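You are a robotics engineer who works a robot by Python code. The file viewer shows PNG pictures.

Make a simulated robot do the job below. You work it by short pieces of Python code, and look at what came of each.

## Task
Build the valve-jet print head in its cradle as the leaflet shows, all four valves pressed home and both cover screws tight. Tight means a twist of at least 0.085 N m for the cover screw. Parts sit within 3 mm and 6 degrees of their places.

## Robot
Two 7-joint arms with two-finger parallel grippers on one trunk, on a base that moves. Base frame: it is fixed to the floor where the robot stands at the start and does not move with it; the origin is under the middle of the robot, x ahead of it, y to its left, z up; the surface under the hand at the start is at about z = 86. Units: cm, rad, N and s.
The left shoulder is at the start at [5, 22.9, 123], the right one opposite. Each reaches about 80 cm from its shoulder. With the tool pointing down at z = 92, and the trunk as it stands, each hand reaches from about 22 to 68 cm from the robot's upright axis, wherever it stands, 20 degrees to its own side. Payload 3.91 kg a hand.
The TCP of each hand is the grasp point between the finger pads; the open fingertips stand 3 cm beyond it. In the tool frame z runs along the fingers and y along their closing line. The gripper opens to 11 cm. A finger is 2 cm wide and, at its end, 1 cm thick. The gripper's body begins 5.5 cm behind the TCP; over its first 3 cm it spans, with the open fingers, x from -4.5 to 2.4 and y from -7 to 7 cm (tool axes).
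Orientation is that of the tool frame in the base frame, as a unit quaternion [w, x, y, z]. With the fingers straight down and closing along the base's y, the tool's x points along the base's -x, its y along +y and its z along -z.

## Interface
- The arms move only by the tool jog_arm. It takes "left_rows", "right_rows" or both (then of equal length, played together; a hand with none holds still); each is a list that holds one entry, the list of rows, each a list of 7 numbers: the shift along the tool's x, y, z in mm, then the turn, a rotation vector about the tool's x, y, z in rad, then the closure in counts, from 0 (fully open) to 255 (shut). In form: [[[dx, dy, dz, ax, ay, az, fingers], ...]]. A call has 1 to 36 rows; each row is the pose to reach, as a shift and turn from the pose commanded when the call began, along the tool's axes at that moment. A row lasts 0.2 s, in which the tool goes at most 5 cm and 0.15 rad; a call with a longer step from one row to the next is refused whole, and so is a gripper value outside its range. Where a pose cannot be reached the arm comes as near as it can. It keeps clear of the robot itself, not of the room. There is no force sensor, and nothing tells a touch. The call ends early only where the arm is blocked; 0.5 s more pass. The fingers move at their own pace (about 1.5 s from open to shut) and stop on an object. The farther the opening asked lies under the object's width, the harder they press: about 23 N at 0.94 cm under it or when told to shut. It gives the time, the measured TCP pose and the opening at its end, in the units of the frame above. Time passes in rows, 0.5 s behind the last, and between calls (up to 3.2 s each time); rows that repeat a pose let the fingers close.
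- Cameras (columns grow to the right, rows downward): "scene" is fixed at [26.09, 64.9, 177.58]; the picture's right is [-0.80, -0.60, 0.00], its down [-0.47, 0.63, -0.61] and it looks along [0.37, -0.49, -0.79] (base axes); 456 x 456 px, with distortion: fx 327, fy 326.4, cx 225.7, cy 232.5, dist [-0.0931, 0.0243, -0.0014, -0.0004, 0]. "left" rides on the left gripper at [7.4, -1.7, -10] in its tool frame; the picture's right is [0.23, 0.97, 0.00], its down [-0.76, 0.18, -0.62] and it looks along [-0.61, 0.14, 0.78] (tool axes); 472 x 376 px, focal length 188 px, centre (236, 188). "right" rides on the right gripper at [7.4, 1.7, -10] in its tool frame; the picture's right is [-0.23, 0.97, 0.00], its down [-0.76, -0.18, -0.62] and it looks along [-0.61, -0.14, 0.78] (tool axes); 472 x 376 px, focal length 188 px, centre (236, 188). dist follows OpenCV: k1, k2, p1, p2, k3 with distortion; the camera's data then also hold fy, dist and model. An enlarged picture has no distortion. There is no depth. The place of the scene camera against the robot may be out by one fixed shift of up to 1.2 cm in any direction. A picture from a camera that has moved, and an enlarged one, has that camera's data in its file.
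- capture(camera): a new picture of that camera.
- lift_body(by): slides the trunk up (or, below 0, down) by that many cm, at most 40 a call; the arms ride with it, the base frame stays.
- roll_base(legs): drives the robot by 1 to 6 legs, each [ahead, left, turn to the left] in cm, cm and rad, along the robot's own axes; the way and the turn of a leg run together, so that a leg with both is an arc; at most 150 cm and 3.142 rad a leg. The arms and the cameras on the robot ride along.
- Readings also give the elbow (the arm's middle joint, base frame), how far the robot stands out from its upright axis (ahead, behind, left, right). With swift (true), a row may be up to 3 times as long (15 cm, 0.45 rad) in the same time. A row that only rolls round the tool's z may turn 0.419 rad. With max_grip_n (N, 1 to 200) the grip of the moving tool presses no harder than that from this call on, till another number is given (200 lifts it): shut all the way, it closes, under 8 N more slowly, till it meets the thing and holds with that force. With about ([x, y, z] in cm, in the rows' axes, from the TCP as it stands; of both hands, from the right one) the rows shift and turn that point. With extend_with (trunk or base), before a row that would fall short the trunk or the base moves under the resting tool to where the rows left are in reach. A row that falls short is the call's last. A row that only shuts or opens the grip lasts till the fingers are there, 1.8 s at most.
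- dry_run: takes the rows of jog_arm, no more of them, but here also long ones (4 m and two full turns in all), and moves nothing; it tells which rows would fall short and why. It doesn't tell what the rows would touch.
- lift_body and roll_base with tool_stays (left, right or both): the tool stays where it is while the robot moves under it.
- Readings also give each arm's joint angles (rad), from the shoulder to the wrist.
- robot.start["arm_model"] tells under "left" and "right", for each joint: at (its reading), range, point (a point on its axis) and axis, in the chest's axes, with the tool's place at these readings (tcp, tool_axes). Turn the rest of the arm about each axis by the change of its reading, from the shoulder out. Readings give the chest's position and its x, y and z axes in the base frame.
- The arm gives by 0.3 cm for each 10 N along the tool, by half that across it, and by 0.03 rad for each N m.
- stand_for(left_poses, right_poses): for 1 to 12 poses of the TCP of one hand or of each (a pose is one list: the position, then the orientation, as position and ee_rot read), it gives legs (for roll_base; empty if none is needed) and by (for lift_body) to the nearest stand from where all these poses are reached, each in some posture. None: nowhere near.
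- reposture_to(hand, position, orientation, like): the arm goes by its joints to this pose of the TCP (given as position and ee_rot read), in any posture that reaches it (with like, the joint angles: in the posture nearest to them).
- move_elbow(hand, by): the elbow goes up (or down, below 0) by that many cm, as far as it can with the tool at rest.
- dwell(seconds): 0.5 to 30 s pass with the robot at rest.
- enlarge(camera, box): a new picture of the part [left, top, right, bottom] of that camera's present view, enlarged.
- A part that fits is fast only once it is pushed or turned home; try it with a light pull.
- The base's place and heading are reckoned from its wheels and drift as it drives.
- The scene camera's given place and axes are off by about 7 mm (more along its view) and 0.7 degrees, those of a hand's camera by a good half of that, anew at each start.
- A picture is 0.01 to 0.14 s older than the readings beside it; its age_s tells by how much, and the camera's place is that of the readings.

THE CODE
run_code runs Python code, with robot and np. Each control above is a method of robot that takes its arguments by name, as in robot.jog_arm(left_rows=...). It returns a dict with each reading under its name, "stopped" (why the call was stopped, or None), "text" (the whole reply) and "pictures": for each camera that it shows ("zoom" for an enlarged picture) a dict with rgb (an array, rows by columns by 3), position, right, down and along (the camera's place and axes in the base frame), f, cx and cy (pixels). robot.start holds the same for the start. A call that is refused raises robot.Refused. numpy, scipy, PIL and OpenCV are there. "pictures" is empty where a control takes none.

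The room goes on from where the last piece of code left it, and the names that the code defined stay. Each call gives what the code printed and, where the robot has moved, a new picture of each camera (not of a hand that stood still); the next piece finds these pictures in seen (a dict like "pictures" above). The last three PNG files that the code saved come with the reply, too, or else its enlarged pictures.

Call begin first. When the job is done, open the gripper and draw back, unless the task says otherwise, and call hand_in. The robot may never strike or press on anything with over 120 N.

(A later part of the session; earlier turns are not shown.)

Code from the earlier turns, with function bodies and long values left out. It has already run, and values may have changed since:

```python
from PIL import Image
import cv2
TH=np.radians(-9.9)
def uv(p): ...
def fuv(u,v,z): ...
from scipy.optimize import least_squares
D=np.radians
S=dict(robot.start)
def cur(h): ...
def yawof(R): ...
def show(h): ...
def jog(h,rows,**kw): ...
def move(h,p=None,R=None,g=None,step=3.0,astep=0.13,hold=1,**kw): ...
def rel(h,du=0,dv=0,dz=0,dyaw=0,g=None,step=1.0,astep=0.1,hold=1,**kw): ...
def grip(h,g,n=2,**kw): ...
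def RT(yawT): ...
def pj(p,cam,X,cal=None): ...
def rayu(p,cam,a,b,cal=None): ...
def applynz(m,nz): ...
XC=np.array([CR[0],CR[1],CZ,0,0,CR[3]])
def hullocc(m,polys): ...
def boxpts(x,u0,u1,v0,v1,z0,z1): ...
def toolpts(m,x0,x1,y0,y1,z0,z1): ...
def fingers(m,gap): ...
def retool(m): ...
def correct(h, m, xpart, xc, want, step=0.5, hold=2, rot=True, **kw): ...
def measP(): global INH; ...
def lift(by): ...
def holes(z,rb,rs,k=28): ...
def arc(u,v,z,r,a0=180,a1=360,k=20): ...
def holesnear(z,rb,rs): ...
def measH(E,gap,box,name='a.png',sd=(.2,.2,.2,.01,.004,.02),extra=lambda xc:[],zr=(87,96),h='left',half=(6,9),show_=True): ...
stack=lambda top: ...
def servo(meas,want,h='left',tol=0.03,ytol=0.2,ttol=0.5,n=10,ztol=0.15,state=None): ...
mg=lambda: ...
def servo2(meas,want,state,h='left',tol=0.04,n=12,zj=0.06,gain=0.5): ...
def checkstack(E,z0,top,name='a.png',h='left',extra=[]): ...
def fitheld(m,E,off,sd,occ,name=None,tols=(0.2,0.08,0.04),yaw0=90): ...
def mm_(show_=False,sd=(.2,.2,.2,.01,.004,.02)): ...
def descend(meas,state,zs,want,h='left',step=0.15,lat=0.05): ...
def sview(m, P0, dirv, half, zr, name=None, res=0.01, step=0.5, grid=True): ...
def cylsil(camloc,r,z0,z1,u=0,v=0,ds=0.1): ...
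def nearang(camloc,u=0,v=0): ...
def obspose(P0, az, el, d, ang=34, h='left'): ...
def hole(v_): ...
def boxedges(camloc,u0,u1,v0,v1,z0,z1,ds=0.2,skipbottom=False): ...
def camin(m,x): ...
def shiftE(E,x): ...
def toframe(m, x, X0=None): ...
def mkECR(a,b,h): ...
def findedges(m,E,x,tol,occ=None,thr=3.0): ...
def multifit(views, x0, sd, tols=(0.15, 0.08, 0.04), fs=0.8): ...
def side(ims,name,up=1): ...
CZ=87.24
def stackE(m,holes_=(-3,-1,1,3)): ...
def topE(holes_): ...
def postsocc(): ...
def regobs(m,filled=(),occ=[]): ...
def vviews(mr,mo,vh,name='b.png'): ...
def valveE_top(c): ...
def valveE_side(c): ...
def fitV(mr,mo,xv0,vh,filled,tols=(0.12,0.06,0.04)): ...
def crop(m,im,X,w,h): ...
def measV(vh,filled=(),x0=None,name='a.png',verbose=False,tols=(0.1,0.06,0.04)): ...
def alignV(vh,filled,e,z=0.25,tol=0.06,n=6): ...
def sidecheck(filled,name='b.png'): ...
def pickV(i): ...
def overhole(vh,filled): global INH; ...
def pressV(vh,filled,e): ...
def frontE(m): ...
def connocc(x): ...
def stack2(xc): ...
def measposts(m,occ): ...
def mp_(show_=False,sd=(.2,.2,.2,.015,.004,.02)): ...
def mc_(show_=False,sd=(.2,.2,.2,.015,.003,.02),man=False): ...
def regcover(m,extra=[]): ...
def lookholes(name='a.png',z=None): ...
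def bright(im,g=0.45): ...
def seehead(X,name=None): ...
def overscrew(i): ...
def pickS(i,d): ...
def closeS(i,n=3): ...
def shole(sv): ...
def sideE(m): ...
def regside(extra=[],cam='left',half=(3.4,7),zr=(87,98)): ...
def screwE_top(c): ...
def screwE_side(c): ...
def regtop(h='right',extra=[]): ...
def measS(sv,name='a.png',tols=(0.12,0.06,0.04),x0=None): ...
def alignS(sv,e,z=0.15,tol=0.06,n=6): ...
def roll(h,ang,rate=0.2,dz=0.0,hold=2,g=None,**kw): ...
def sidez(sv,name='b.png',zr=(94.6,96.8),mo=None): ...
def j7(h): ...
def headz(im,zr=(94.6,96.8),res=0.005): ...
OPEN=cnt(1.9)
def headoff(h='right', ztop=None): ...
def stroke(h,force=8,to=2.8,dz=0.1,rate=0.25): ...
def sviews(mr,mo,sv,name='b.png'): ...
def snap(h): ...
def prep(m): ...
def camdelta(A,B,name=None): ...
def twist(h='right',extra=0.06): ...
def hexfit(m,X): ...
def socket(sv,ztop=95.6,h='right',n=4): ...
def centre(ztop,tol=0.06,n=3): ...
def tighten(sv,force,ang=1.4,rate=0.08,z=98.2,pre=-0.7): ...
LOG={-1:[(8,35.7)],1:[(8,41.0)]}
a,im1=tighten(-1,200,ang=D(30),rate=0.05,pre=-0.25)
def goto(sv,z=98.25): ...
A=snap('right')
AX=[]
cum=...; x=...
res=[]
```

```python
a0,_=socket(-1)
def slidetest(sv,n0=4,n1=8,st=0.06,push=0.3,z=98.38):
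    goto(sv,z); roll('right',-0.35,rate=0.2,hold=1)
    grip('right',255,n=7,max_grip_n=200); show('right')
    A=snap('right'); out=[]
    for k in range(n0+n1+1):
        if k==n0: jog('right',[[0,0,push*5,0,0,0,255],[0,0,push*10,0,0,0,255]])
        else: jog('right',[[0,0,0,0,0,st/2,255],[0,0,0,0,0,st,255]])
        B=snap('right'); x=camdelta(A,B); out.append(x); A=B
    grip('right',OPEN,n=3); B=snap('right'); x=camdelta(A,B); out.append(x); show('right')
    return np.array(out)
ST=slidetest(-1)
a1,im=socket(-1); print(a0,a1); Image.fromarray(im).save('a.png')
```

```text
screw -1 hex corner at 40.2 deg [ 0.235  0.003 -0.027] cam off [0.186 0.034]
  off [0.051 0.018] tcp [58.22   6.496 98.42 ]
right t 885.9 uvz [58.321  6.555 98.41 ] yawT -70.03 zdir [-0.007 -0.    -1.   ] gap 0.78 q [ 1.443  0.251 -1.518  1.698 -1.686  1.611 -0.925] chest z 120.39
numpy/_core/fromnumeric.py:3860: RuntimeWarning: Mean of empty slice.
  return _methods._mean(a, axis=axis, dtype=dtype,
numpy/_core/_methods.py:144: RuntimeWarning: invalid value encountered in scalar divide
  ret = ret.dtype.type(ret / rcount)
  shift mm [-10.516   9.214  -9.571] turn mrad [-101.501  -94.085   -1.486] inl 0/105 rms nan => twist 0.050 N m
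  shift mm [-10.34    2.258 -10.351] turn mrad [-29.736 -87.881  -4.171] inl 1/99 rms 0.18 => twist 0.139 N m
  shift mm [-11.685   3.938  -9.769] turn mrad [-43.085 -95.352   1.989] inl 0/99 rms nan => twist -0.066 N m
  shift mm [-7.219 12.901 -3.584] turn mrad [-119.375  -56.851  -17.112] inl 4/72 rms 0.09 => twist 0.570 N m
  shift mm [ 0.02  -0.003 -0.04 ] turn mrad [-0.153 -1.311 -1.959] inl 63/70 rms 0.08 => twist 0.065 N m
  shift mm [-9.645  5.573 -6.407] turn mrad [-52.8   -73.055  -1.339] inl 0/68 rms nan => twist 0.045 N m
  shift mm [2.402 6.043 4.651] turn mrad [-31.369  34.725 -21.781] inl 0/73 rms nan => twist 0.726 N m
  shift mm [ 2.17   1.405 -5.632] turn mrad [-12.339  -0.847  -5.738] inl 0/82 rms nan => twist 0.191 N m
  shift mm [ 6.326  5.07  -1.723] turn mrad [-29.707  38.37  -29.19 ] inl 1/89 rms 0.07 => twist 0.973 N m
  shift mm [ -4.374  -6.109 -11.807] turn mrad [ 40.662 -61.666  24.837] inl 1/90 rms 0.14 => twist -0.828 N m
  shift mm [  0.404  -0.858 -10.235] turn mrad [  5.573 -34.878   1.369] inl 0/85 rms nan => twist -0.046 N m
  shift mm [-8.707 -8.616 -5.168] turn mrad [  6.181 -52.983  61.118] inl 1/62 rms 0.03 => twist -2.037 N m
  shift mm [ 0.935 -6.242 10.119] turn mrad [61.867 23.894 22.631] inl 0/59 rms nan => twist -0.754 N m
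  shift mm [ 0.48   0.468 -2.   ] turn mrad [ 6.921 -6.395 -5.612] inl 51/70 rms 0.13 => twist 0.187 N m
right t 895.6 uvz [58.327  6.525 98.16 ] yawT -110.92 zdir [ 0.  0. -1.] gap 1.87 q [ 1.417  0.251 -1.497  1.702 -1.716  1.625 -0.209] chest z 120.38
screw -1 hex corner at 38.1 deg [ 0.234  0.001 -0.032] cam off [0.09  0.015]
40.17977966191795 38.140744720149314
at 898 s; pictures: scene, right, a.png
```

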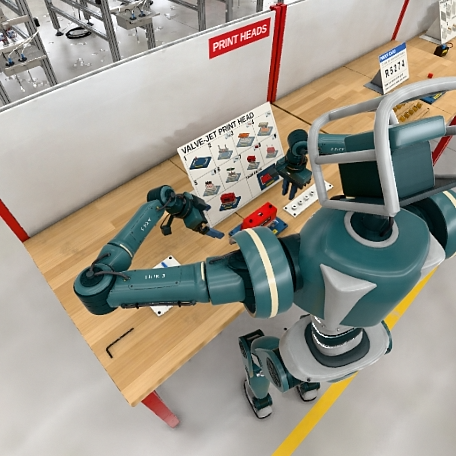

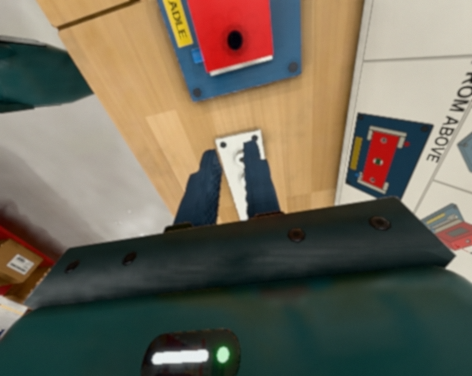

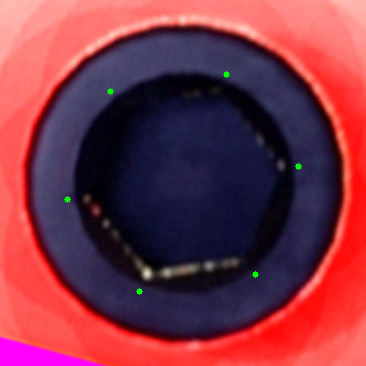

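```python
def camdelta2(A,B,nz0):
    h=A['cam']; a,b=prep(A),prep(B); pts=cv2.goodFeaturesToTrack(a,900,0.005,10,blockSize=9).reshape(-1,2)
    occ=hullocc(A,fingers(A,2.6)+[toolpts(A,-4.5,2.4,-7.5,7.5,-9,-5.3),boxpts(XC,-2.5,2.5,-6.3,6.3,0,8.6),boxpts(XC,-4.2,-2.2,-5.8,-4.1,1.5,3),toolpts(A,-1.6,1.6,-3.2,3.2,-5,3.6)])
    pts=pts[~occ(pts)]; X=[];keep=[];grp=[]
    for i,p_ in enumerate(pts):
        o,d=rayu(A,h,p_[0]+.5,p_[1]+.5)
        if d[2]>-0.1: continue
        P_=o+d*(CZ-o[2])/d[2]; g=0
        if not(abs(P_[0]-XC[0])<6 and abs(P_[1]-XC[1])<9):
            P_=o+d*(86.04-o[2])/d[2]; g=1
            if P_[0]>70.7 and -20<P_[1]<23: n=np.array([np.cos(D(27)),0,-np.sin(D(27))]); P_=o+d*((np.array([70.7,0,86])-o)@n)/(d@n); g=2
            elif P_[0]<42.5: continue
        X.append(P_); keep.append(i); grp.append(g)
    pts=pts[keep].astype(np.float32); X=np.array(X); grp=np.array(grp); x=np.array(nz0,float)
    for it in range(2):
        q0=(pj(applynz(A,x),h,X)-.5).astype(np.float32); q_=q0.copy(); ok=np.zeros(len(pts),bool)
        for gs in([0,1],[2]):
            ii=np.isin(grp,gs)
            if ii.sum()<6: continue
            Hm,_=cv2.findHomography(pts[ii],q0[ii]); 
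            if Hm is None: continue
            bw=cv2.warpPerspective(b,Hm,(a.shape[1],a.shape[0]),flags=cv2.INTER_CUBIC|cv2.WARP_INVERSE_MAP)
            qq,st,er=cv2.calcOpticalFlowPyrLK(a,bw,pts[ii].reshape(-1,1,2),None,winSize=(31,31),maxLevel=2,criteria=(3,50,0.001))
            q_[ii]=cv2.perspectiveTransform(qq,Hm).reshape(-1,2); ok[ii]=st.ravel()>0
        f=lambda nz:(pj(applynz(A,nz),h,X[ok])-.5-q_[ok]).ravel()
        s=least_squares(f,x,loss='soft_l1',f_scale=0.3,x_scale=[.05]*3+[.002]*3); s=least_squares(f,s.x,loss='cauchy',f_scale=0.25,x_scale=[.05]*3+[.002]*3); x=s.x
    r=np.linalg.norm(s.fun.reshape(-1,2),axis=1); inl=r<0.6
    print('  shift mm',x[:3]*10,'turn mrad',x[3:]*1000,'inl %d/%d rms %.2f'%(inl.sum(),len(r),np.sqrt(np.mean(r[inl]**2))))
    return x
def slidetest(sv,n0=4,n1=8,st=0.06,push=0.3,z=98.45):
    goto(sv,z); roll('right',-0.35,rate=0.2,hold=1)
    grip('right',255,n=7,max_grip_n=200); show('right')
    sn=[(snap('right'),0)]
    for k in range(n0+n1+1):
        if k==n0: jog('right',[[0,0,push*5,0,0,0,255],[0,0,push*10,0,0,0,255]]); sn.append((snap('right'),0))
        else: jog('right',[[0,0,0,0,0,st/2,255],[0,0,0,0,0,st,255]]); sn.append((snap('right'),st))
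    grip('right',255,n=3); sn.append((snap('right'),0))
    grip('right',OPEN,n=3); sn.append((snap('right'),0)); show('right')
    return sn
def ana(sn): return np.array([camdelta2(sn[k][0],sn[k+1][0],[0,0,0,0,0,-sn[k+1][1]]) for k in range(len(sn)-1)])
SN=slidetest(-1); ST=ana(SN)
```

```text
off [-0.101 -0.182] tcp [58.336  6.821 98.54 ]
  off [-0.032  0.069] tcp [58.335  6.476 98.49 ]
right t 903.5 uvz [58.334  6.486 98.51 ] yawT -69.87 zdir [-0.001 -0.002 -1.   ] gap 0.01 q [ 1.445  0.251 -1.515  1.702 -1.689  1.614 -0.925] chest z 120.39
right t 913.4 uvz [58.248  6.451 98.38 ] yawT -111.18 zdir [-0.001  0.002 -1.   ] gap 1.89 q [ 1.415  0.253 -1.491  1.703 -1.714  1.63  -0.206] chest z 120.35
  shift mm [ 0.067 -0.053  0.125] turn mrad [  0.026  -0.044 -57.169] inl 138/161 rms 0.21
  shift mm [ 0.126 -0.083  0.094] turn mrad [  0.415   0.286 -58.312] inl 134/161 rms 0.19
  shift mm [ 0.077 -0.024  0.122] turn mrad [  0.515   0.449 -64.314] inl 111/143 rms 0.22
  shift mm [ 0.023 -0.047  0.1  ] turn mrad [  0.382  -0.208 -59.804] inl 85/111 rms 0.23
  shift mm [-0.001 -0.03  -0.026] turn mrad [ 0.062 -1.604 -1.287] inl 94/102 rms 0.12
  shift mm [-0.174 -0.039 -0.051] turn mrad [ -0.248  -3.328 -53.381] inl 81/97 rms 0.19
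  shift mm [ 0.068 -0.106 -0.184] turn mrad [  2.787  -0.57  -66.15 ] inl 82/103 rms 0.15
  shift mm [-0.198  0.01  -0.102] turn mrad [ -2.231  -5.04  -54.543] inl 96/108 rms 0.15
  shift mm [ 0.08  -0.19  -0.101] turn mrad [  4.364   0.167 -55.908] inl 100/116 rms 0.19
  shift mm [ 0.062  0.013 -0.186] turn mrad [ -1.961   0.208 -60.456] inl 107/132 rms 0.19
  shift mm [ 0.043 -0.138 -0.032] turn mrad [ -0.735  -1.362 -59.908] inl 101/139 rms 0.21
  shift mm [-0.028 -0.095 -0.249] turn mrad [  0.521  -3.701 -63.63 ] inl 85/140 rms 0.22
  shift mm [ 0.116 -0.007 -0.105] turn mrad [ -2.652   5.967 -59.326] inl 63/110 rms 0.24
  shift mm [-0.094  0.034 -0.031] turn mrad [-0.048 -1.549 -6.071] inl 86/109 rms 0.17
  shift mm [-0.25   0.483 -3.011] turn mrad [ 4.479  1.687 -0.954] inl 77/103 rms 0.20
at 913 s; pictures: scene, right, 3121_zoom.png, 3122_zoom.png, 3123_zoom.png
```

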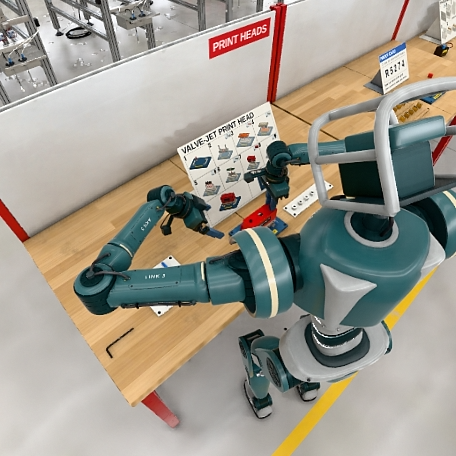

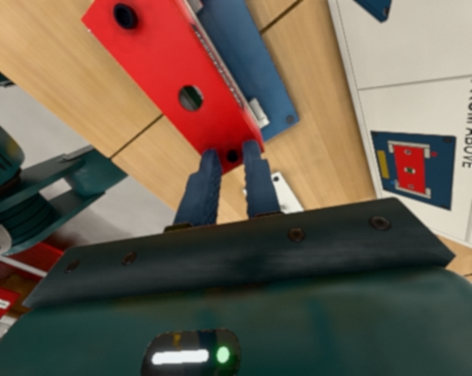

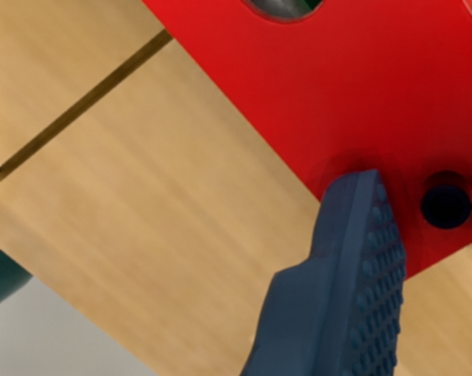

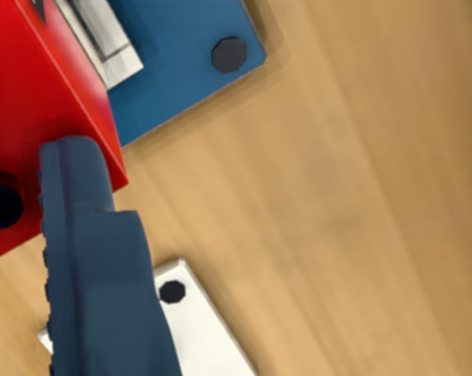

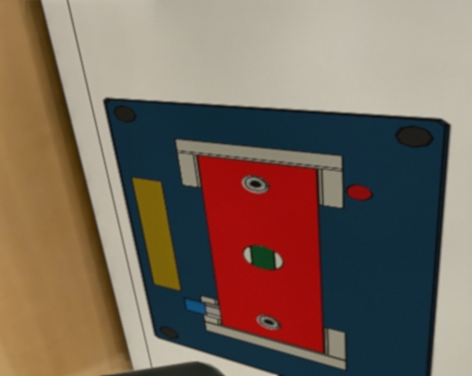

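```python
a0,_=socket(-1)
goto(-1,98.25)
A=snap('right'); z0=uv(cur('right')[0])[2]; print('z0',z0)
for k in range(1,4):
    jog('right',[[0,0,1.5,0,0,0,OPEN]]*3)
    B=snap('right'); x=camdelta(A,B); print('cmd',0.15*k,'moved %.3f'%-x[2],'tcp z %.2f'%uv(cur('right')[0])[2])
    if 0.15*k+x[2]>0.12: break
jog('right',[[0,0,-4.5,0,0,0,OPEN]]*3); show('right')
```

```text
screw -1 hex corner at 39.4 deg [ 0.241 -0.002 -0.023] cam off [-0.098  0.071]
  off [-0.035 -0.153] tcp [58.255  6.645 98.17 ]
  off [ 0.066 -0.031] tcp [58.183  6.592 98.11 ]
z0 98.11
  shift mm [ 0.008 -0.067 -1.188] turn mrad [ 0.074 -0.012 -0.019] inl 79/87 rms 0.09 => twist 0.001 N m
cmd 0.15 moved 0.119 tcp z 97.97
  shift mm [ 0.234 -0.097 -1.188] turn mrad [0.894 0.608 0.433] inl 78/87 rms 0.10 => twist -0.014 N m
cmd 0.3 moved 0.119 tcp z 97.96
right t 921.2 uvz [58.202  6.544 98.3  ] yawT -90.08 zdir [-0.001 -0.002 -1.   ] gap 1.92 q [ 1.426  0.253 -1.503  1.707 -1.707  1.62  -0.571] chest z 120.35
at 921 s; pictures: scene, right, 3181_zoom.png, 3182_zoom.png, 3183_zoom.png
```

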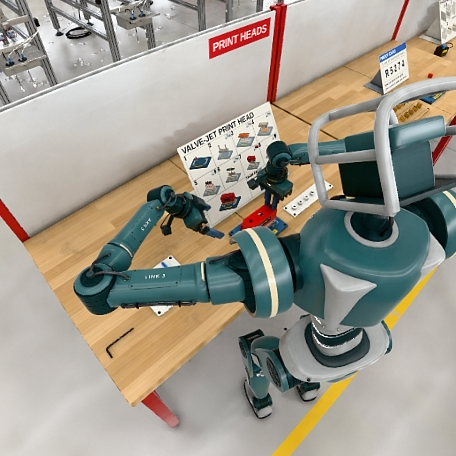

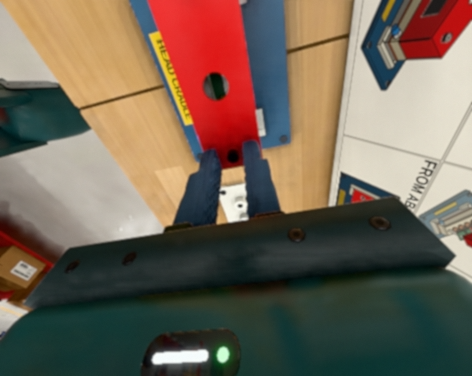

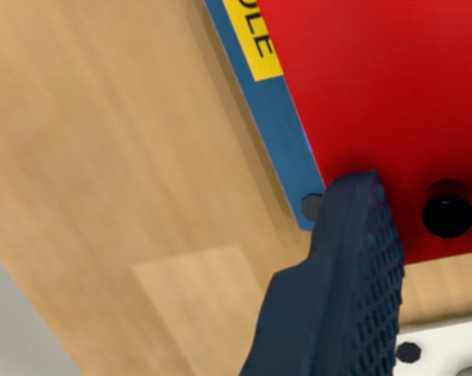

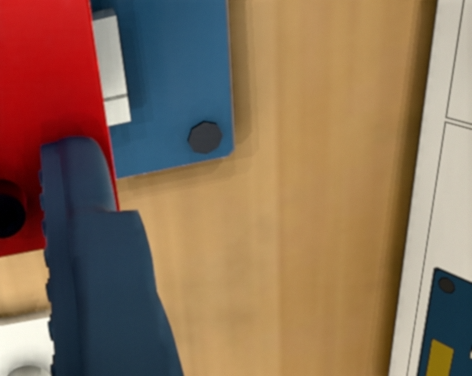

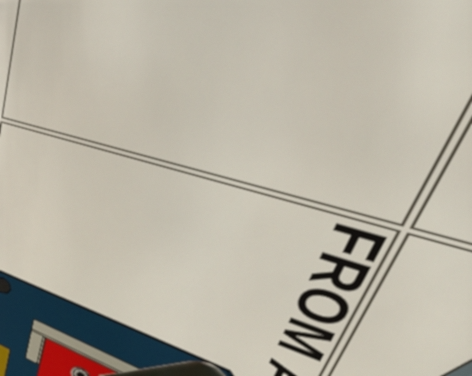

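```python
def slidetest(sv,n0=4,n1=7,st=0.06,push=0.25,z=98.3):
    centre(95.6,tol=0.08)
    dz=z-uv(cur('right')[0])[2]
    if abs(dz)>0.06: rel('right',0,0,dz,hold=2)
    roll('right',-0.35,rate=0.2,hold=1)
    grip('right',255,n=7,max_grip_n=200); show('right')
    if S['right_finger_gap']<0.6: grip('right',OPEN,n=3); return None
    sn=[(snap('right'),0)]
    for k in range(n0+n1+1):
        if k==n0: jog('right',[[0,0,push*5,0,0,0,255]]+[[0,0,push*10,0,0,0,255]]*2); sn.append((snap('right'),0))
        else: jog('right',[[0,0,0,0,0,st/2,255]]+[[0,0,0,0,0,st,255]]*2); sn.append((snap('right'),st))
        print(k,'gap',S['right_finger_gap'],'z %.2f'%uv(cur('right')[0])[2])
    grip('right',255,n=3); sn.append((snap('right'),0))
    grip('right',OPEN,n=3); sn.append((snap('right'),0)); show('right')
    return sn
SN=slidetest(-1); ST=ana(SN)
a1,im=socket(-1); Image.fromarray(im).save('a.png')
```

```text
off [0.061 0.002] tcp [58.202  6.544 98.3  ]
right t 923.7 uvz [58.238  6.571 98.3  ] yawT -69.87 zdir [ 0.001  0.002 -1.   ] gap 0.8 q [ 1.438  0.255 -1.517  1.709 -1.698  1.607 -0.922] chest z 120.36
0 gap 0.83 z 98.28
1 gap 0.82 z 98.27
2 gap 0.78 z 98.28
3 gap 0.78 z 98.27
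4 gap 0.78 z 98.27
5 gap 0.78 z 98.26
6 gap 0.78 z 98.26
7 gap 0.8 z 98.25
8 gap 0.81 z 98.24
9 gap 0.82 z 98.23
10 gap 0.83 z 98.23
11 gap 0.86 z 98.31
right t 934.5 uvz [58.143  6.706 97.98 ] yawT -107.68 zdir [-0.002 -0.007 -1.   ] gap 1.85 q [ 1.414  0.25  -1.497  1.705 -1.719  1.63  -0.264] chest z 120.35
  shift mm [0.214 0.062 0.051] turn mrad [ -3.685   3.6   -59.168] inl 127/151 rms 0.20
  shift mm [ 0.015 -0.058  0.094] turn mrad [  1.751  -3.401 -59.633] inl 123/149 rms 0.17
  shift mm [-0.155 -0.039  0.166] turn mrad [  1.876  -1.566 -57.776] inl 125/156 rms 0.20
  shift mm [ 0.338 -0.147  0.052] turn mrad [  0.67   -0.165 -59.198] inl 84/108 rms 0.23
  shift mm [ 0.015 -0.027 -0.029] turn mrad [ 0.208 -0.14  -1.507] inl 78/86 rms 0.12
  shift mm [ 0.022  0.061 -0.176] turn mrad [ -0.986  -3.096 -53.965] inl 68/86 rms 0.16
  shift mm [ 0.293 -0.101 -0.21 ] turn mrad [  0.302   3.636 -62.446] inl 83/99 rms 0.21
  shift mm [-0.086 -0.047 -0.18 ] turn mrad [  1.71   -6.177 -58.822] inl 87/105 rms 0.18
  shift mm [ 0.351 -0.064 -0.199] turn mrad [ -0.182   4.916 -63.976] inl 97/121 rms 0.19
  shift mm [-0.061 -0.06  -0.225] turn mrad [ -0.292  -6.236 -59.801] inl 101/124 rms 0.22
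  shift mm [-0.096 -0.133  0.005] turn mrad [  1.486   2.845 -56.275] inl 82/130 rms 0.21
  shift mm [ 0.206 -0.097 -0.187] turn mrad [  0.53   -0.591 -67.084] inl 59/106 rms 0.27
  shift mm [-0.1   -0.021  0.094] turn mrad [ 0.507 -1.152  0.464] inl 121/129 rms 0.17
  shift mm [-0.641  0.274 -2.244] turn mrad [-5.904  6.649 -0.002] inl 80/128 rms 0.21
screw -1 hex corner at 34.0 deg [ 0.235 -0.001 -0.027] cam off [0.125 0.191]
at 937 s; pictures: scene, right, a.png
```

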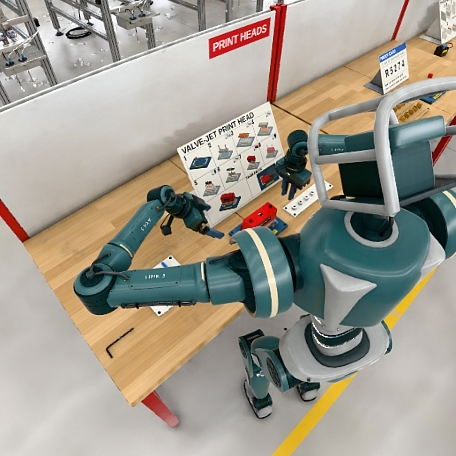

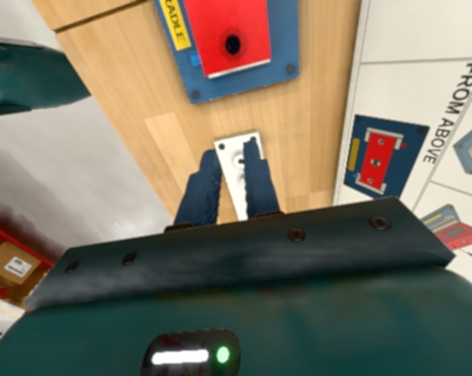

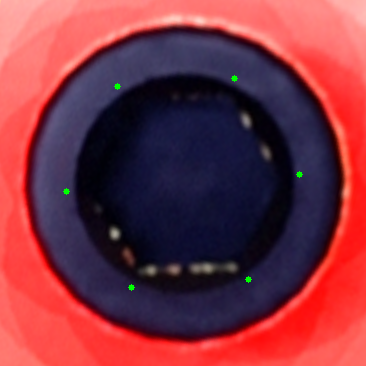

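```python
def tighten2(sv,force=200,ang=D(50),rate=0.08,z=98.1,pre=-0.45):
    goto(sv,z+0.1)
    dz=z-uv(cur('right')[0])[2]
    if abs(dz)>0.06: rel('right',0,0,dz,hold=2)
    if pre: roll('right',pre,rate=0.3,hold=1)
    grip('right',255,n=7,max_grip_n=force); g0=S['right_finger_gap']; z0=uv(cur('right')[0])[2]
    roll('right',ang,rate=rate,hold=1); g1=S['right_finger_gap']; print('  force',force,'gap',g0,g1,'z %.2f %.2f'%(z0,uv(cur('right')[0])[2]))
    grip('right',OPEN,n=3)
    return socket(sv)
LOG[-1].append((23,34.0)); ims=[]
for pre in(-0.45,0.1):
    a,im=tighten2(-1,pre=pre); LOG[-1].append((23,round(a,1))); ims.append(im)
Image.fromarray(np.hstack(ims)).save('a.png'); print(LOG[-1][-3:])
```

```text
off [-0.057  0.065] tcp [58.331  6.445 98.06 ]
  off [ 0.007 -0.001] tcp [58.292  6.377 98.16 ]
  force 200 gap 0.88 0.89 z 98.08 98.18
screw -1 hex corner at 30.0 deg [ 0.234  0.004 -0.034] cam off [ 0.186 -0.154]
  off [-0.157 -0.036] tcp [58.4    6.629 98.17 ]
  off [0.049 0.013] tcp [58.333  6.607 98.18 ]
  force 200 gap 0.87 0.87 z 98.10 98.09
screw -1 hex corner at 31.0 deg [ 0.24  -0.    -0.029] cam off [ 0.002 -0.112]
[(23, 34.0), (23, np.float64(30.0)), (23, np.float64(31.0))]
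at 963 s; pictures: scene, a.png
```

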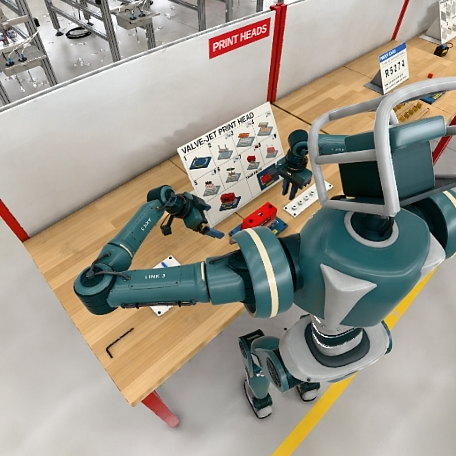

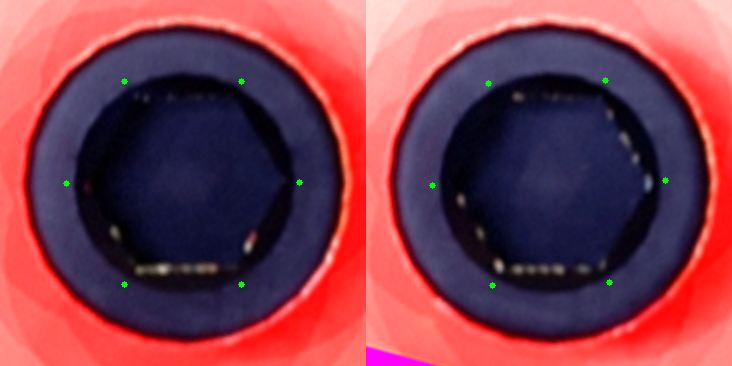

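```python
a,im0=socket(1); ims=[im0]; LOG[1].append((8,round(a,1)))
for F in(12,16):
    a,im=tighten2(1,F); LOG[1].append((F,round(a,1))); ims.append(im)
Image.fromarray(np.hstack(ims)).save('a.png'); print(LOG[1])
```

```text
screw 1 hex corner at 40.7 deg [ 0.235 -0.002 -0.025] cam off [-0.011  0.092]
  off [-0.116 -0.069] tcp [58.466 16.021 98.37 ]
  off [ 0.003 -0.035] tcp [58.341 16.1   98.34 ]
  force 12 gap 0.9 0.95 z 98.12 98.07
screw 1 hex corner at 38.8 deg [ 0.237 -0.002 -0.023] cam off [0.    0.122]
  off [ 0.027 -0.079] tcp [58.261 16.035 98.27 ]
  off [-0.035 -0.011] tcp [58.393 15.977 98.28 ]
  force 16 gap 0.89 0.94 z 98.09 98.18
screw 1 hex corner at 38.3 deg [ 0.238 -0.004 -0.021] cam off [-0.089  0.068]
[(8, 41.0), (8, np.float64(40.7)), (12, np.float64(38.8)), (16, np.float64(38.3))]
at 993 s; pictures: scene, right, a.png
```

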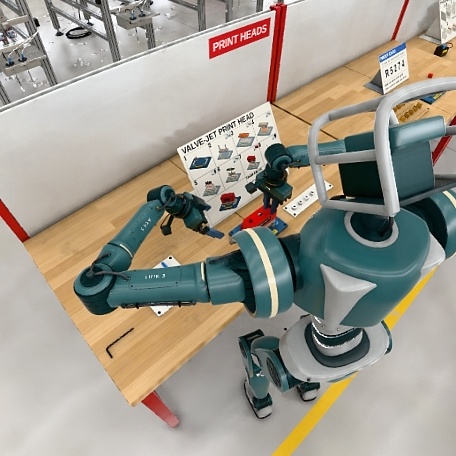

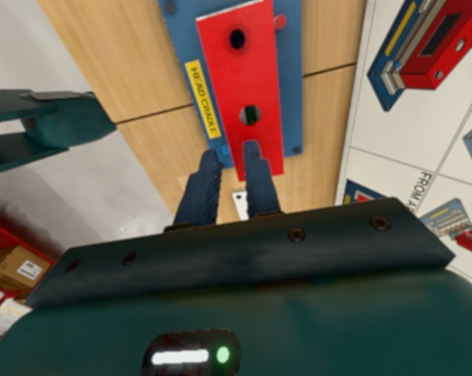

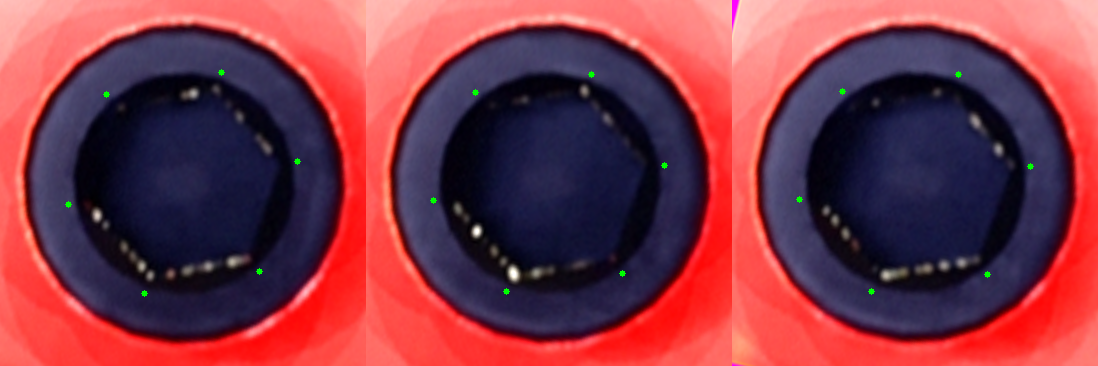

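```python
ims=[]
for F,pre in((20,-0.45),(200,-0.45),(200,0.1)):
    a,im=tighten2(1,F,pre=pre); LOG[1].append((F,round(a,1))); ims.append(im)
Image.fromarray(np.hstack(ims)).save('a.png'); print(LOG[1])
```

```text
off [ 0.062 -0.242] tcp [58.284 16.253 98.28 ]
  off [-0.025  0.042] tcp [58.377 15.893 98.33 ]
  force 20 gap 0.9 0.91 z 98.00 98.00
screw 1 hex corner at 36.4 deg [ 0.241  0.001 -0.015] cam off [0.07  0.229]
  off [-0.036 -0.202] tcp [58.335 16.191 98.24 ]
  off [-0.045  0.005] tcp [58.36  15.992 98.19 ]
  force 200 gap 0.89 0.9 z 98.20 98.19
screw 1 hex corner at 33.3 deg [ 0.242 -0.005 -0.018] cam off [-0.165  0.097]
  off [-0.013  0.008] tcp [58.325 16.016 98.2  ]
  force 200 gap 0.82 0.88 z 98.22 98.17
screw 1 hex corner at 7.3 deg [ 0.243 -0.009 -0.018] cam off [-0.114  0.344]
[(8, 41.0), (8, np.float64(40.7)), (12, np.float64(38.8)), (16, np.float64(38.3)), (20, np.float64(36.4)), (200, np.float64(33.3)), (200, np.float64(7.3))]
at 1032 s; pictures: scene, a.png
```

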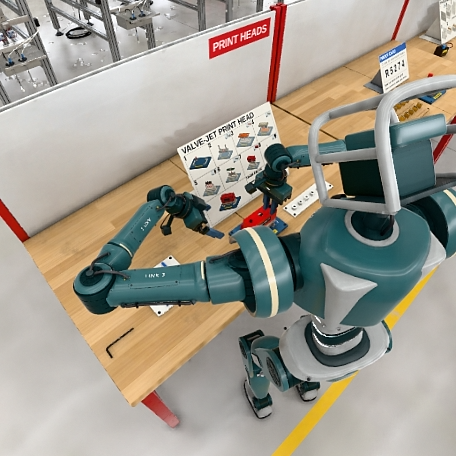

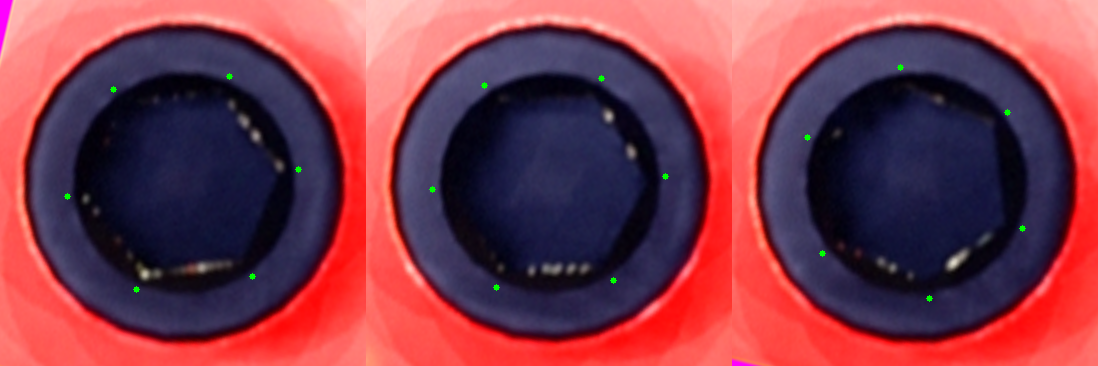

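```python
def flatpre(a): 
    n=(a-30+30)%60-30   # flat normal nearest to the u axis, deg CCW
    return -D(n)
ims=[]; a=LOG[1][-1][1]
for k in range(2):
    a,im=tighten2(1,200,pre=flatpre(a),ang=D(45),z=98.12); LOG[1].append((200,round(a,1))); ims.append(im)
Image.fromarray(np.hstack(ims)).save('a.png'); print(LOG[1][-4:])
```

```text
off [-0.059  0.09 ] tcp [58.34  15.928 98.12 ]
  off [-0.052 -0.069] tcp [58.244 16.073 98.15 ]
  off [0.028 0.051] tcp [58.3   15.982 98.03 ]
  force 200 gap 0.77 0.84 z 98.30 98.30
screw 1 hex corner at 0.9 deg [ 0.244 -0.007 -0.018] cam off [-0.197  0.09 ]
  off [ 0.071 -0.061] tcp [58.337 15.947 98.15 ]
  off [ 0.07  -0.062] tcp [58.337 15.947 98.16 ]
  off [-0.023 -0.046] tcp [58.378 16.005 98.28 ]
  force 200 gap 0.84 0.88 z 97.97 98.00
screw 1 hex corner at 58.5 deg [ 0.239 -0.005 -0.025] cam off [-0.094 -0.038]
[(200, np.float64(33.3)), (200, np.float64(7.3)), (200, np.float64(0.9)), (200, np.float64(58.5))]
at 1062 s; pictures: scene, right, a.png
```

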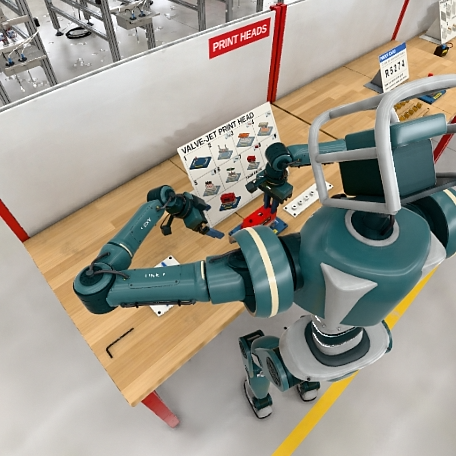

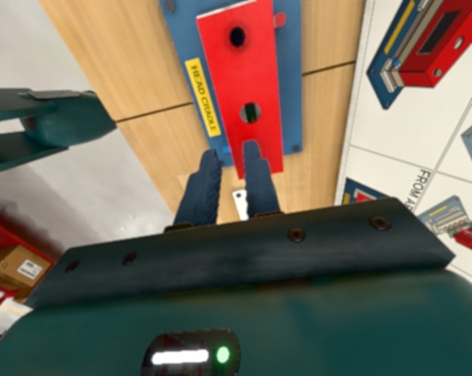

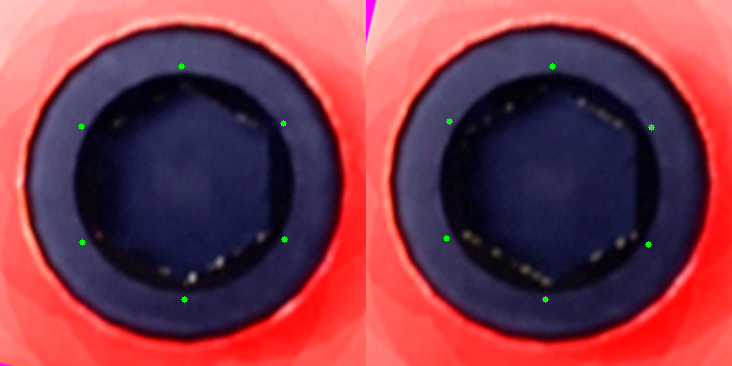

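```python
ims=[]
for pre in(0.1,-0.45):
    a,im=tighten2(1,200,pre=pre,ang=D(55),z=98.22,rate=0.2); LOG[1].append((200,round(a,1))); ims.append(im)
Image.fromarray(np.hstack(ims)).save('a.png'); print(LOG[1][-4:])
```

```text
off [ 0.049 -0.017] tcp [58.19  16.033 98.16 ]
  force 200 gap 0.89 0.88 z 98.35 98.27
screw 1 hex corner at 53.0 deg [ 0.236 -0.005 -0.022] cam off [-0.028  0.186]
  off [ 0.116 -0.085] tcp [58.157 15.987 98.43 ]
  off [-0.024  0.109] tcp [58.411 15.869 98.41 ]
  off [-0.043 -0.113] tcp [58.294 16.021 98.52 ]
  force 200 gap 0.8 0.79 z 98.38 98.34
screw 1 hex corner at 55.2 deg [ 0.238 -0.003 -0.021] cam off [-0.078  0.207]
[(200, np.float64(0.9)), (200, np.float64(58.5)), (200, np.float64(53.0)), (200, np.float64(55.2))]
at 1087 s; pictures: scene, right, a.png
```

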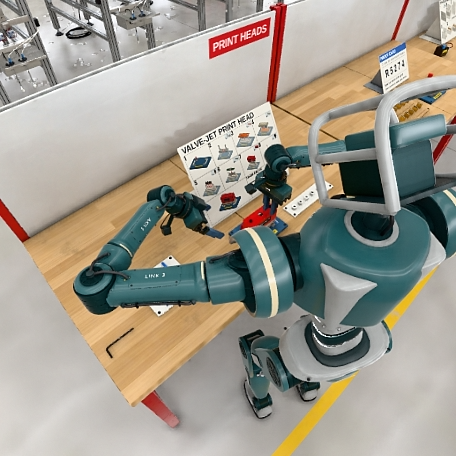

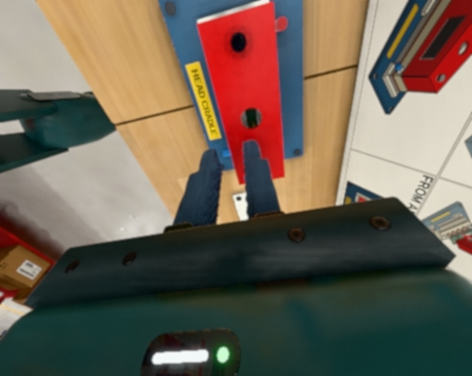

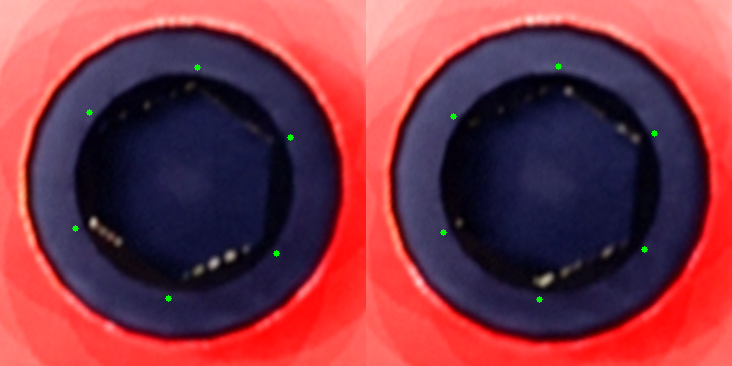

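```python
def slide2(sv,push,n=5,st=0.06,z=98.27):
    goto(sv,z)
    dz=z-uv(cur('right')[0])[2]
    if abs(dz)>0.08: rel('right',0,0,dz,hold=2)
    grip('right',255,n=7,max_grip_n=200); show('right')
    if S['right_finger_gap']<0.6: grip('right',OPEN,n=3); return None
    sn=[(snap('right'),0)]
    jog('right',[[0,0,push*5,0,0,0,255]]+[[0,0,push*10,0,0,0,255]]*2); sn.append((snap('right'),0))
    for k in range(n):
        jog('right',[[0,0,0,0,0,st/2,255]]+[[0,0,0,0,0,st,255]]*2); sn.append((snap('right'),st))
        print(k,'gap',S['right_finger_gap'],'z %.2f'%uv(cur('right')[0])[2],end='; ')
    up=max(0,push-0.15)
    jog('right',[[0,0,-up*5,0,0,0,255]]+[[0,0,-up*10,0,0,0,255]]*2); sn.append((snap('right'),0))
    grip('right',OPEN,n=3); sn.append((snap('right'),0)); print(); show('right')
    rel('right',0,0,1.4,step=0.7)
    return sn
SA=slide2(1,0.0); TA=ana(SA)
SB=slide2(1,0.5); TB=ana(SB)
print('slide mm, no push',TA[1:6,2].sum()*10,' with push',TB[1:6,2].sum()*10)
a,im=socket(1); LOG[1].append((200,round(a,1))); Image.fromarray(im).save('a.png')
```

```text
off [-0.054 -0.058] tcp [58.475 15.971 98.11 ]
right t 1092.4 uvz [58.313 16.024 98.32 ] yawT -89.92 zdir [-0.001 -0.002 -1.   ] gap 0.83 q [ 1.393 -0.01  -1.494  1.59  -1.749  1.653 -0.433] chest z 120.57
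0 gap 0.84 z 98.32; 1 gap 0.84 z 98.32; 2 gap 0.84 z 98.27; 3 gap 0.83 z 98.48; 4 gap 0.82 z 98.46; 
right t 1099.7 uvz [58.538 16.074 98.46 ] yawT -107.17 zdir [-0.005 -0.004 -1.   ] gap 1.92 q [ 1.382 -0.014 -1.48   1.587 -1.756  1.669 -0.136] chest z 120.57
  shift mm [0.09  0.007 0.043] turn mrad [ 0.073  0.015 -0.046] inl 104/110 rms 0.11
  shift mm [ 0.023 -0.109 -0.01 ] turn mrad [  0.152  -0.47  -56.24 ] inl 91/117 rms 0.19
  shift mm [ 0.134 -0.122 -0.069] turn mrad [  0.19   -0.668 -60.088] inl 93/125 rms 0.21
  shift mm [ 0.005 -0.4    0.371] turn mrad [ -0.356  -0.8   -61.006] inl 84/114 rms 0.20
  shift mm [-0.155 -0.065  0.461] turn mrad [ -0.792   0.617 -58.636] inl 103/140 rms 0.21
  shift mm [ 0.333  0.177 -0.242] turn mrad [ -0.9     0.067 -63.239] inl 102/140 rms 0.23
  shift mm [-0.05  -0.026  0.021] turn mrad [ 0.369 -0.328 -0.015] inl 126/132 rms 0.15
  shift mm [ 0.011  0.104 -0.016] turn mrad [0.117 0.211 0.257] inl 127/135 rms 0.17
  off [0.037 0.039] tcp [58.216 15.997 98.05 ]
right t 1106.1 uvz [58.292 15.97  98.34 ] yawT -89.92 zdir [ 0.001  0.002 -1.   ] gap 0.87 q [ 1.396 -0.005 -1.497  1.597 -1.744  1.648 -0.428] chest z 120.57
0 gap 0.87 z 98.29; 1 gap 0.87 z 98.28; 2 gap 0.87 z 98.18; 3 gap 0.87 z 98.16; 4 gap 0.86 z 98.15; 
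right t 1112.2 uvz [58.259 15.984 98.2  ] yawT -107.17 zdir [ 0.006 -0.    -1.   ] gap 1.84 q [ 1.386 -0.01  -1.489  1.595 -1.759  1.658 -0.129] chest z 120.56
  shift mm [-0.052  0.024 -0.253] turn mrad [ 0.321 -1.804  0.368] inl 99/114 rms 0.11
  shift mm [ 0.045  0.054 -0.189] turn mrad [ -0.449  -3.388 -53.44 ] inl 102/127 rms 0.21
  shift mm [-0.061  0.049 -0.18 ] turn mrad [ -0.479  -3.841 -57.184] inl 89/117 rms 0.23
  shift mm [ 0.329  0.164 -0.377] turn mrad [ -2.862   5.183 -61.441] inl 87/138 rms 0.16
  shift mm [-0.023  0.085 -0.152] turn mrad [ -0.369  -3.738 -59.075] inl 105/134 rms 0.24
  shift mm [ 0.121 -0.025 -0.112] turn mrad [  3.12   -0.295 -58.904] inl 106/138 rms 0.25
  shift mm [ 0.025 -0.036 -0.004] turn mrad [ 0.662  1.121 -2.204] inl 126/141 rms 0.17
  shift mm [-0.004  0.034  0.421] turn mrad [ 0.315  0.032 -5.208] inl 124/146 rms 0.16
slide mm, no push 0.512391682342864  with push -1.0100032516047996
screw 1 hex corner at 52.9 deg [ 0.235 -0.    -0.025] cam off [0.086 0.081]
at 1115 s; pictures: scene, a.png
```

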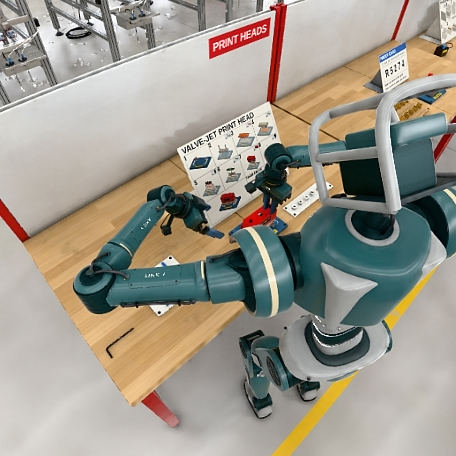

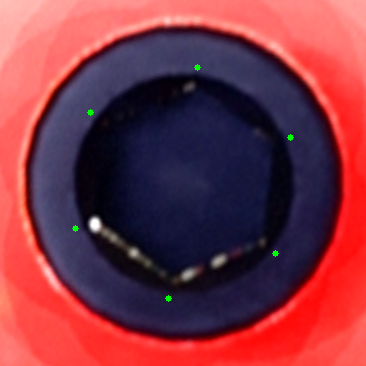

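```python
def spring(sv,pre,ang,push=0.0,z=98.2):
    centre(95.6,tol=0.09,n=2)
    dz=z-uv(cur('right')[0])[2]
    if abs(dz)>0.08: rel('right',0,0,dz,hold=2)
    y0=yawof(cur('right')[1])-np.degrees(TH); d=D(((y0-(-90-np.degrees(pre)))+180)%360-180)
    if abs(d)>0.02: roll('right',d,rate=0.25,hold=2)
    grip('right',255,n=7,max_grip_n=200); g0=S['right_finger_gap']
    if g0<0.6: grip('right',OPEN,n=3); print('missed'); return
    roll('right',ang,rate=0.05,hold=2); g1=S['right_finger_gap']
    A=snap('right'); grip('right',255,n=3); A2=snap('right'); grip('right',OPEN,n=3); B=snap('right')
    print('pre %.2f ang %.2f gaps %.2f %.2f z %.2f'%(pre,ang,g0,g1,uv(cur('right')[0])[2]))
    x1=camdelta(A,A2); x2=camdelta(A2,B); return x1,x2
goto(1,98.2); SP=[]
for pre in(-0.5,-0.3,-0.1,0.1,0.3):
    SP.append(spring(1,pre,0.2))
a,im=socket(1); LOG[1].append((200,round(a,1))); Image.fromarray(im).save('a.png')
```

```text
off [-0.102 -0.121] tcp [58.425 16.024 98.23 ]
  off [-0.036 -0.066] tcp [58.374 16.025 98.3  ]
  off [-0.036 -0.065] tcp [58.374 16.025 98.3  ]
pre -0.50 ang 0.20 gaps 0.77 0.77 z 98.12
  shift mm [-0.014 -0.039 -0.019] turn mrad [ 0.516 -0.24  -1.999] inl 69/104 rms 0.11 => twist 0.067 N m
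  shift mm [ 0.05  -0.129 -1.   ] turn mrad [0.493 0.956 0.049] inl 66/100 rms 0.18 => twist -0.002 N m
  off [ 0.005 -0.047] tcp [58.353 16.031 98.12 ]
pre -0.30 ang 0.20 gaps 0.85 0.88 z 98.13
  shift mm [0.041 0.026 0.044] turn mrad [-0.102  0.373 -0.417] inl 88/97 rms 0.12 => twist 0.014 N m
  shift mm [-0.008  0.011  0.024] turn mrad [0.062 0.087 0.031] inl 91/98 rms 0.11 => twist -0.001 N m
  off [-0.005 -0.027] tcp [58.364 16.023 98.13 ]
pre -0.10 ang 0.20 gaps 0.89 0.89 z 98.14
  shift mm [-0.111  0.046 -0.016] turn mrad [-0.087  0.716  1.328] inl 77/82 rms 0.08 => twist -0.044 N m
  shift mm [-0.044  0.015 -0.038] turn mrad [ 0.012  0.091 -8.514] inl 71/79 rms 0.13 => twist 0.284 N m
  off [-0.006 -0.073] tcp [58.302 16.032 98.14 ]
pre 0.10 ang 0.20 gaps 0.92 0.91 z 98.14
  shift mm [-0.02   0.025 -0.015] turn mrad [-0.25  -0.185 -0.007] inl 100/101 rms 0.09 => twist 0.000 N m
  shift mm [-0.02   0.051  0.009] turn mrad [ 0.052 -0.047  0.193] inl 101/105 rms 0.07 => twist -0.006 N m
  off [-0.008 -0.028] tcp [58.323 16.026 98.14 ]
pre 0.30 ang 0.20 gaps 0.88 0.85 z 98.14
  shift mm [-0.012 -0.001 -0.005] turn mrad [ 0.021 -0.086 -0.113] inl 100/105 rms 0.08 => twist 0.004 N m
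  shift mm [-0.006  0.013 -0.032] turn mrad [-0.064  0.012  0.019] inl 94/99 rms 0.07 => twist -0.001 N m
screw 1 hex corner at 49.4 deg [ 0.235 -0.003 -0.032] cam off [ 0.062 -0.143]
at 1148 s; pictures: scene, a.png
```

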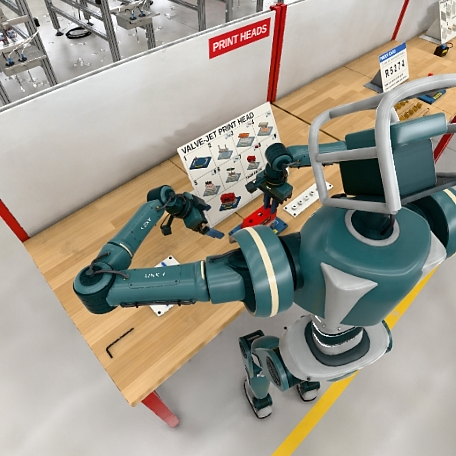

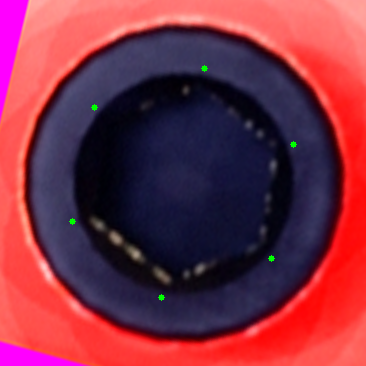

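```python
def heights(name=None):
    mo=regside(fingers({'R':cur('right')[1],'tcp':uv(cur('right')[0])},S['right_finger_gap'])[:2]); ims=[sidez(sv,None,mo=mo) for sv in(-1,1)]
    if name: Image.fromarray(np.hstack(ims)).save(name)
    return [headz(im) for im in ims]
def longstroke(sv,z=98.2):
    goto(sv,z); dz=z-uv(cur('right')[0])[2]
    if abs(dz)>0.08: rel('right',0,0,dz,hold=2)
    roll('right',-2.0-j7('right'),rate=0.3,hold=1)
    grip('right',255,n=7,max_grip_n=200); g0=S['right_finger_gap']
    if g0>0.6: roll('right',3.4,rate=0.25,hold=1)
    print('  gaps',g0,S['right_finger_gap'],'z %.2f'%uv(cur('right')[0])[2]); grip('right',OPEN,n=3)
    return socket(sv)
a,im0=socket(-1); print('heights',heights())
a,im1=longstroke(-1); LOG[-1].append((200,round(a,1))); print('heights',heights('b.png'))
Image.fromarray(np.hstack([im0,im1])).save('a.png')
```

```text
screw -1 hex corner at 28.9 deg [ 0.236  0.003 -0.031] cam off [-0.033 -0.042]
heights [np.float64(95.7075), np.float64(95.7525)]
  off [0.184 0.076] tcp [57.998  6.549 98.19 ]
  off [-0.032 -0.044] tcp [58.271  6.556 98.23 ]
  gaps 0.83 0.79 z 98.25
screw -1 hex corner at 28.8 deg [ 0.236 -0.004 -0.03 ] cam off [-0.029  0.055]
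heights [np.float64(95.71249999999999), np.float64(95.7525)]
at 1164 s; pictures: scene, right, b.png, a.png
```

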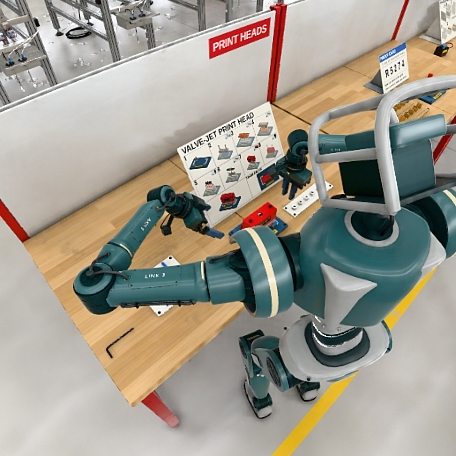

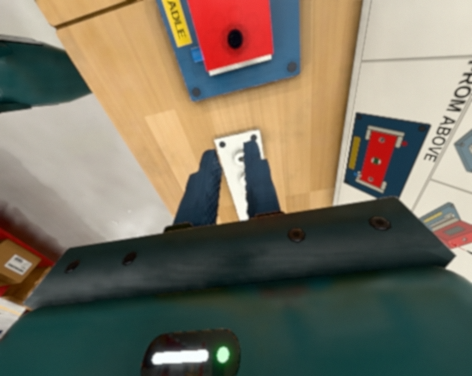

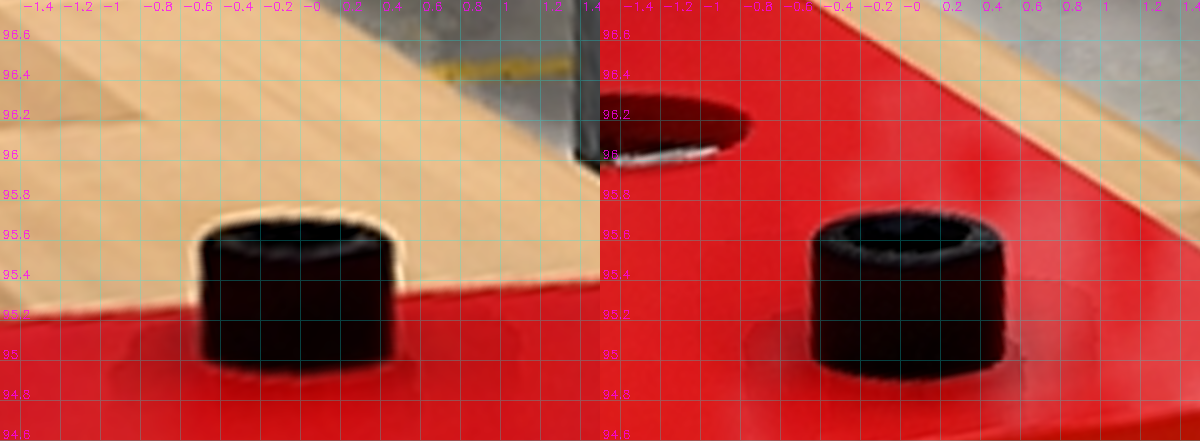

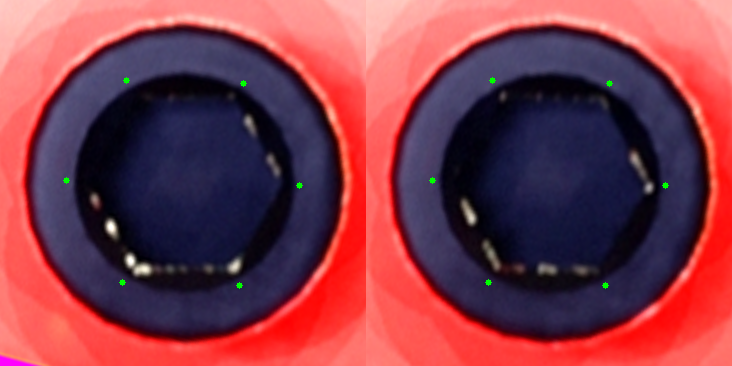

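```python
a,im0=socket(1)
a,im1=longstroke(1); LOG[1].append((200,round(a,1)))
a,_=socket(-1); print('heights',heights('b.png'))
Image.fromarray(np.hstack([im0,im1])).save('a.png')
```

```text
screw 1 hex corner at 50.2 deg [ 0.234 -0.002 -0.03 ] cam off [0.065 0.058]
  off [-0.263 -0.065] tcp [58.642 16.001 98.09 ]
  off [ 0.018 -0.057] tcp [58.31  16.044 98.14 ]
  gaps 0.87 0.79 z 98.22
screw 1 hex corner at 45.4 deg [ 0.242 -0.003 -0.013] cam off [-0.177  0.231]
screw -1 hex corner at 29.0 deg [ 0.237  0.004 -0.03 ] cam off [ 0.038 -0.061]
heights [np.float64(95.7025), np.float64(95.7475)]
at 1182 s; pictures: scene, b.png, a.png
```

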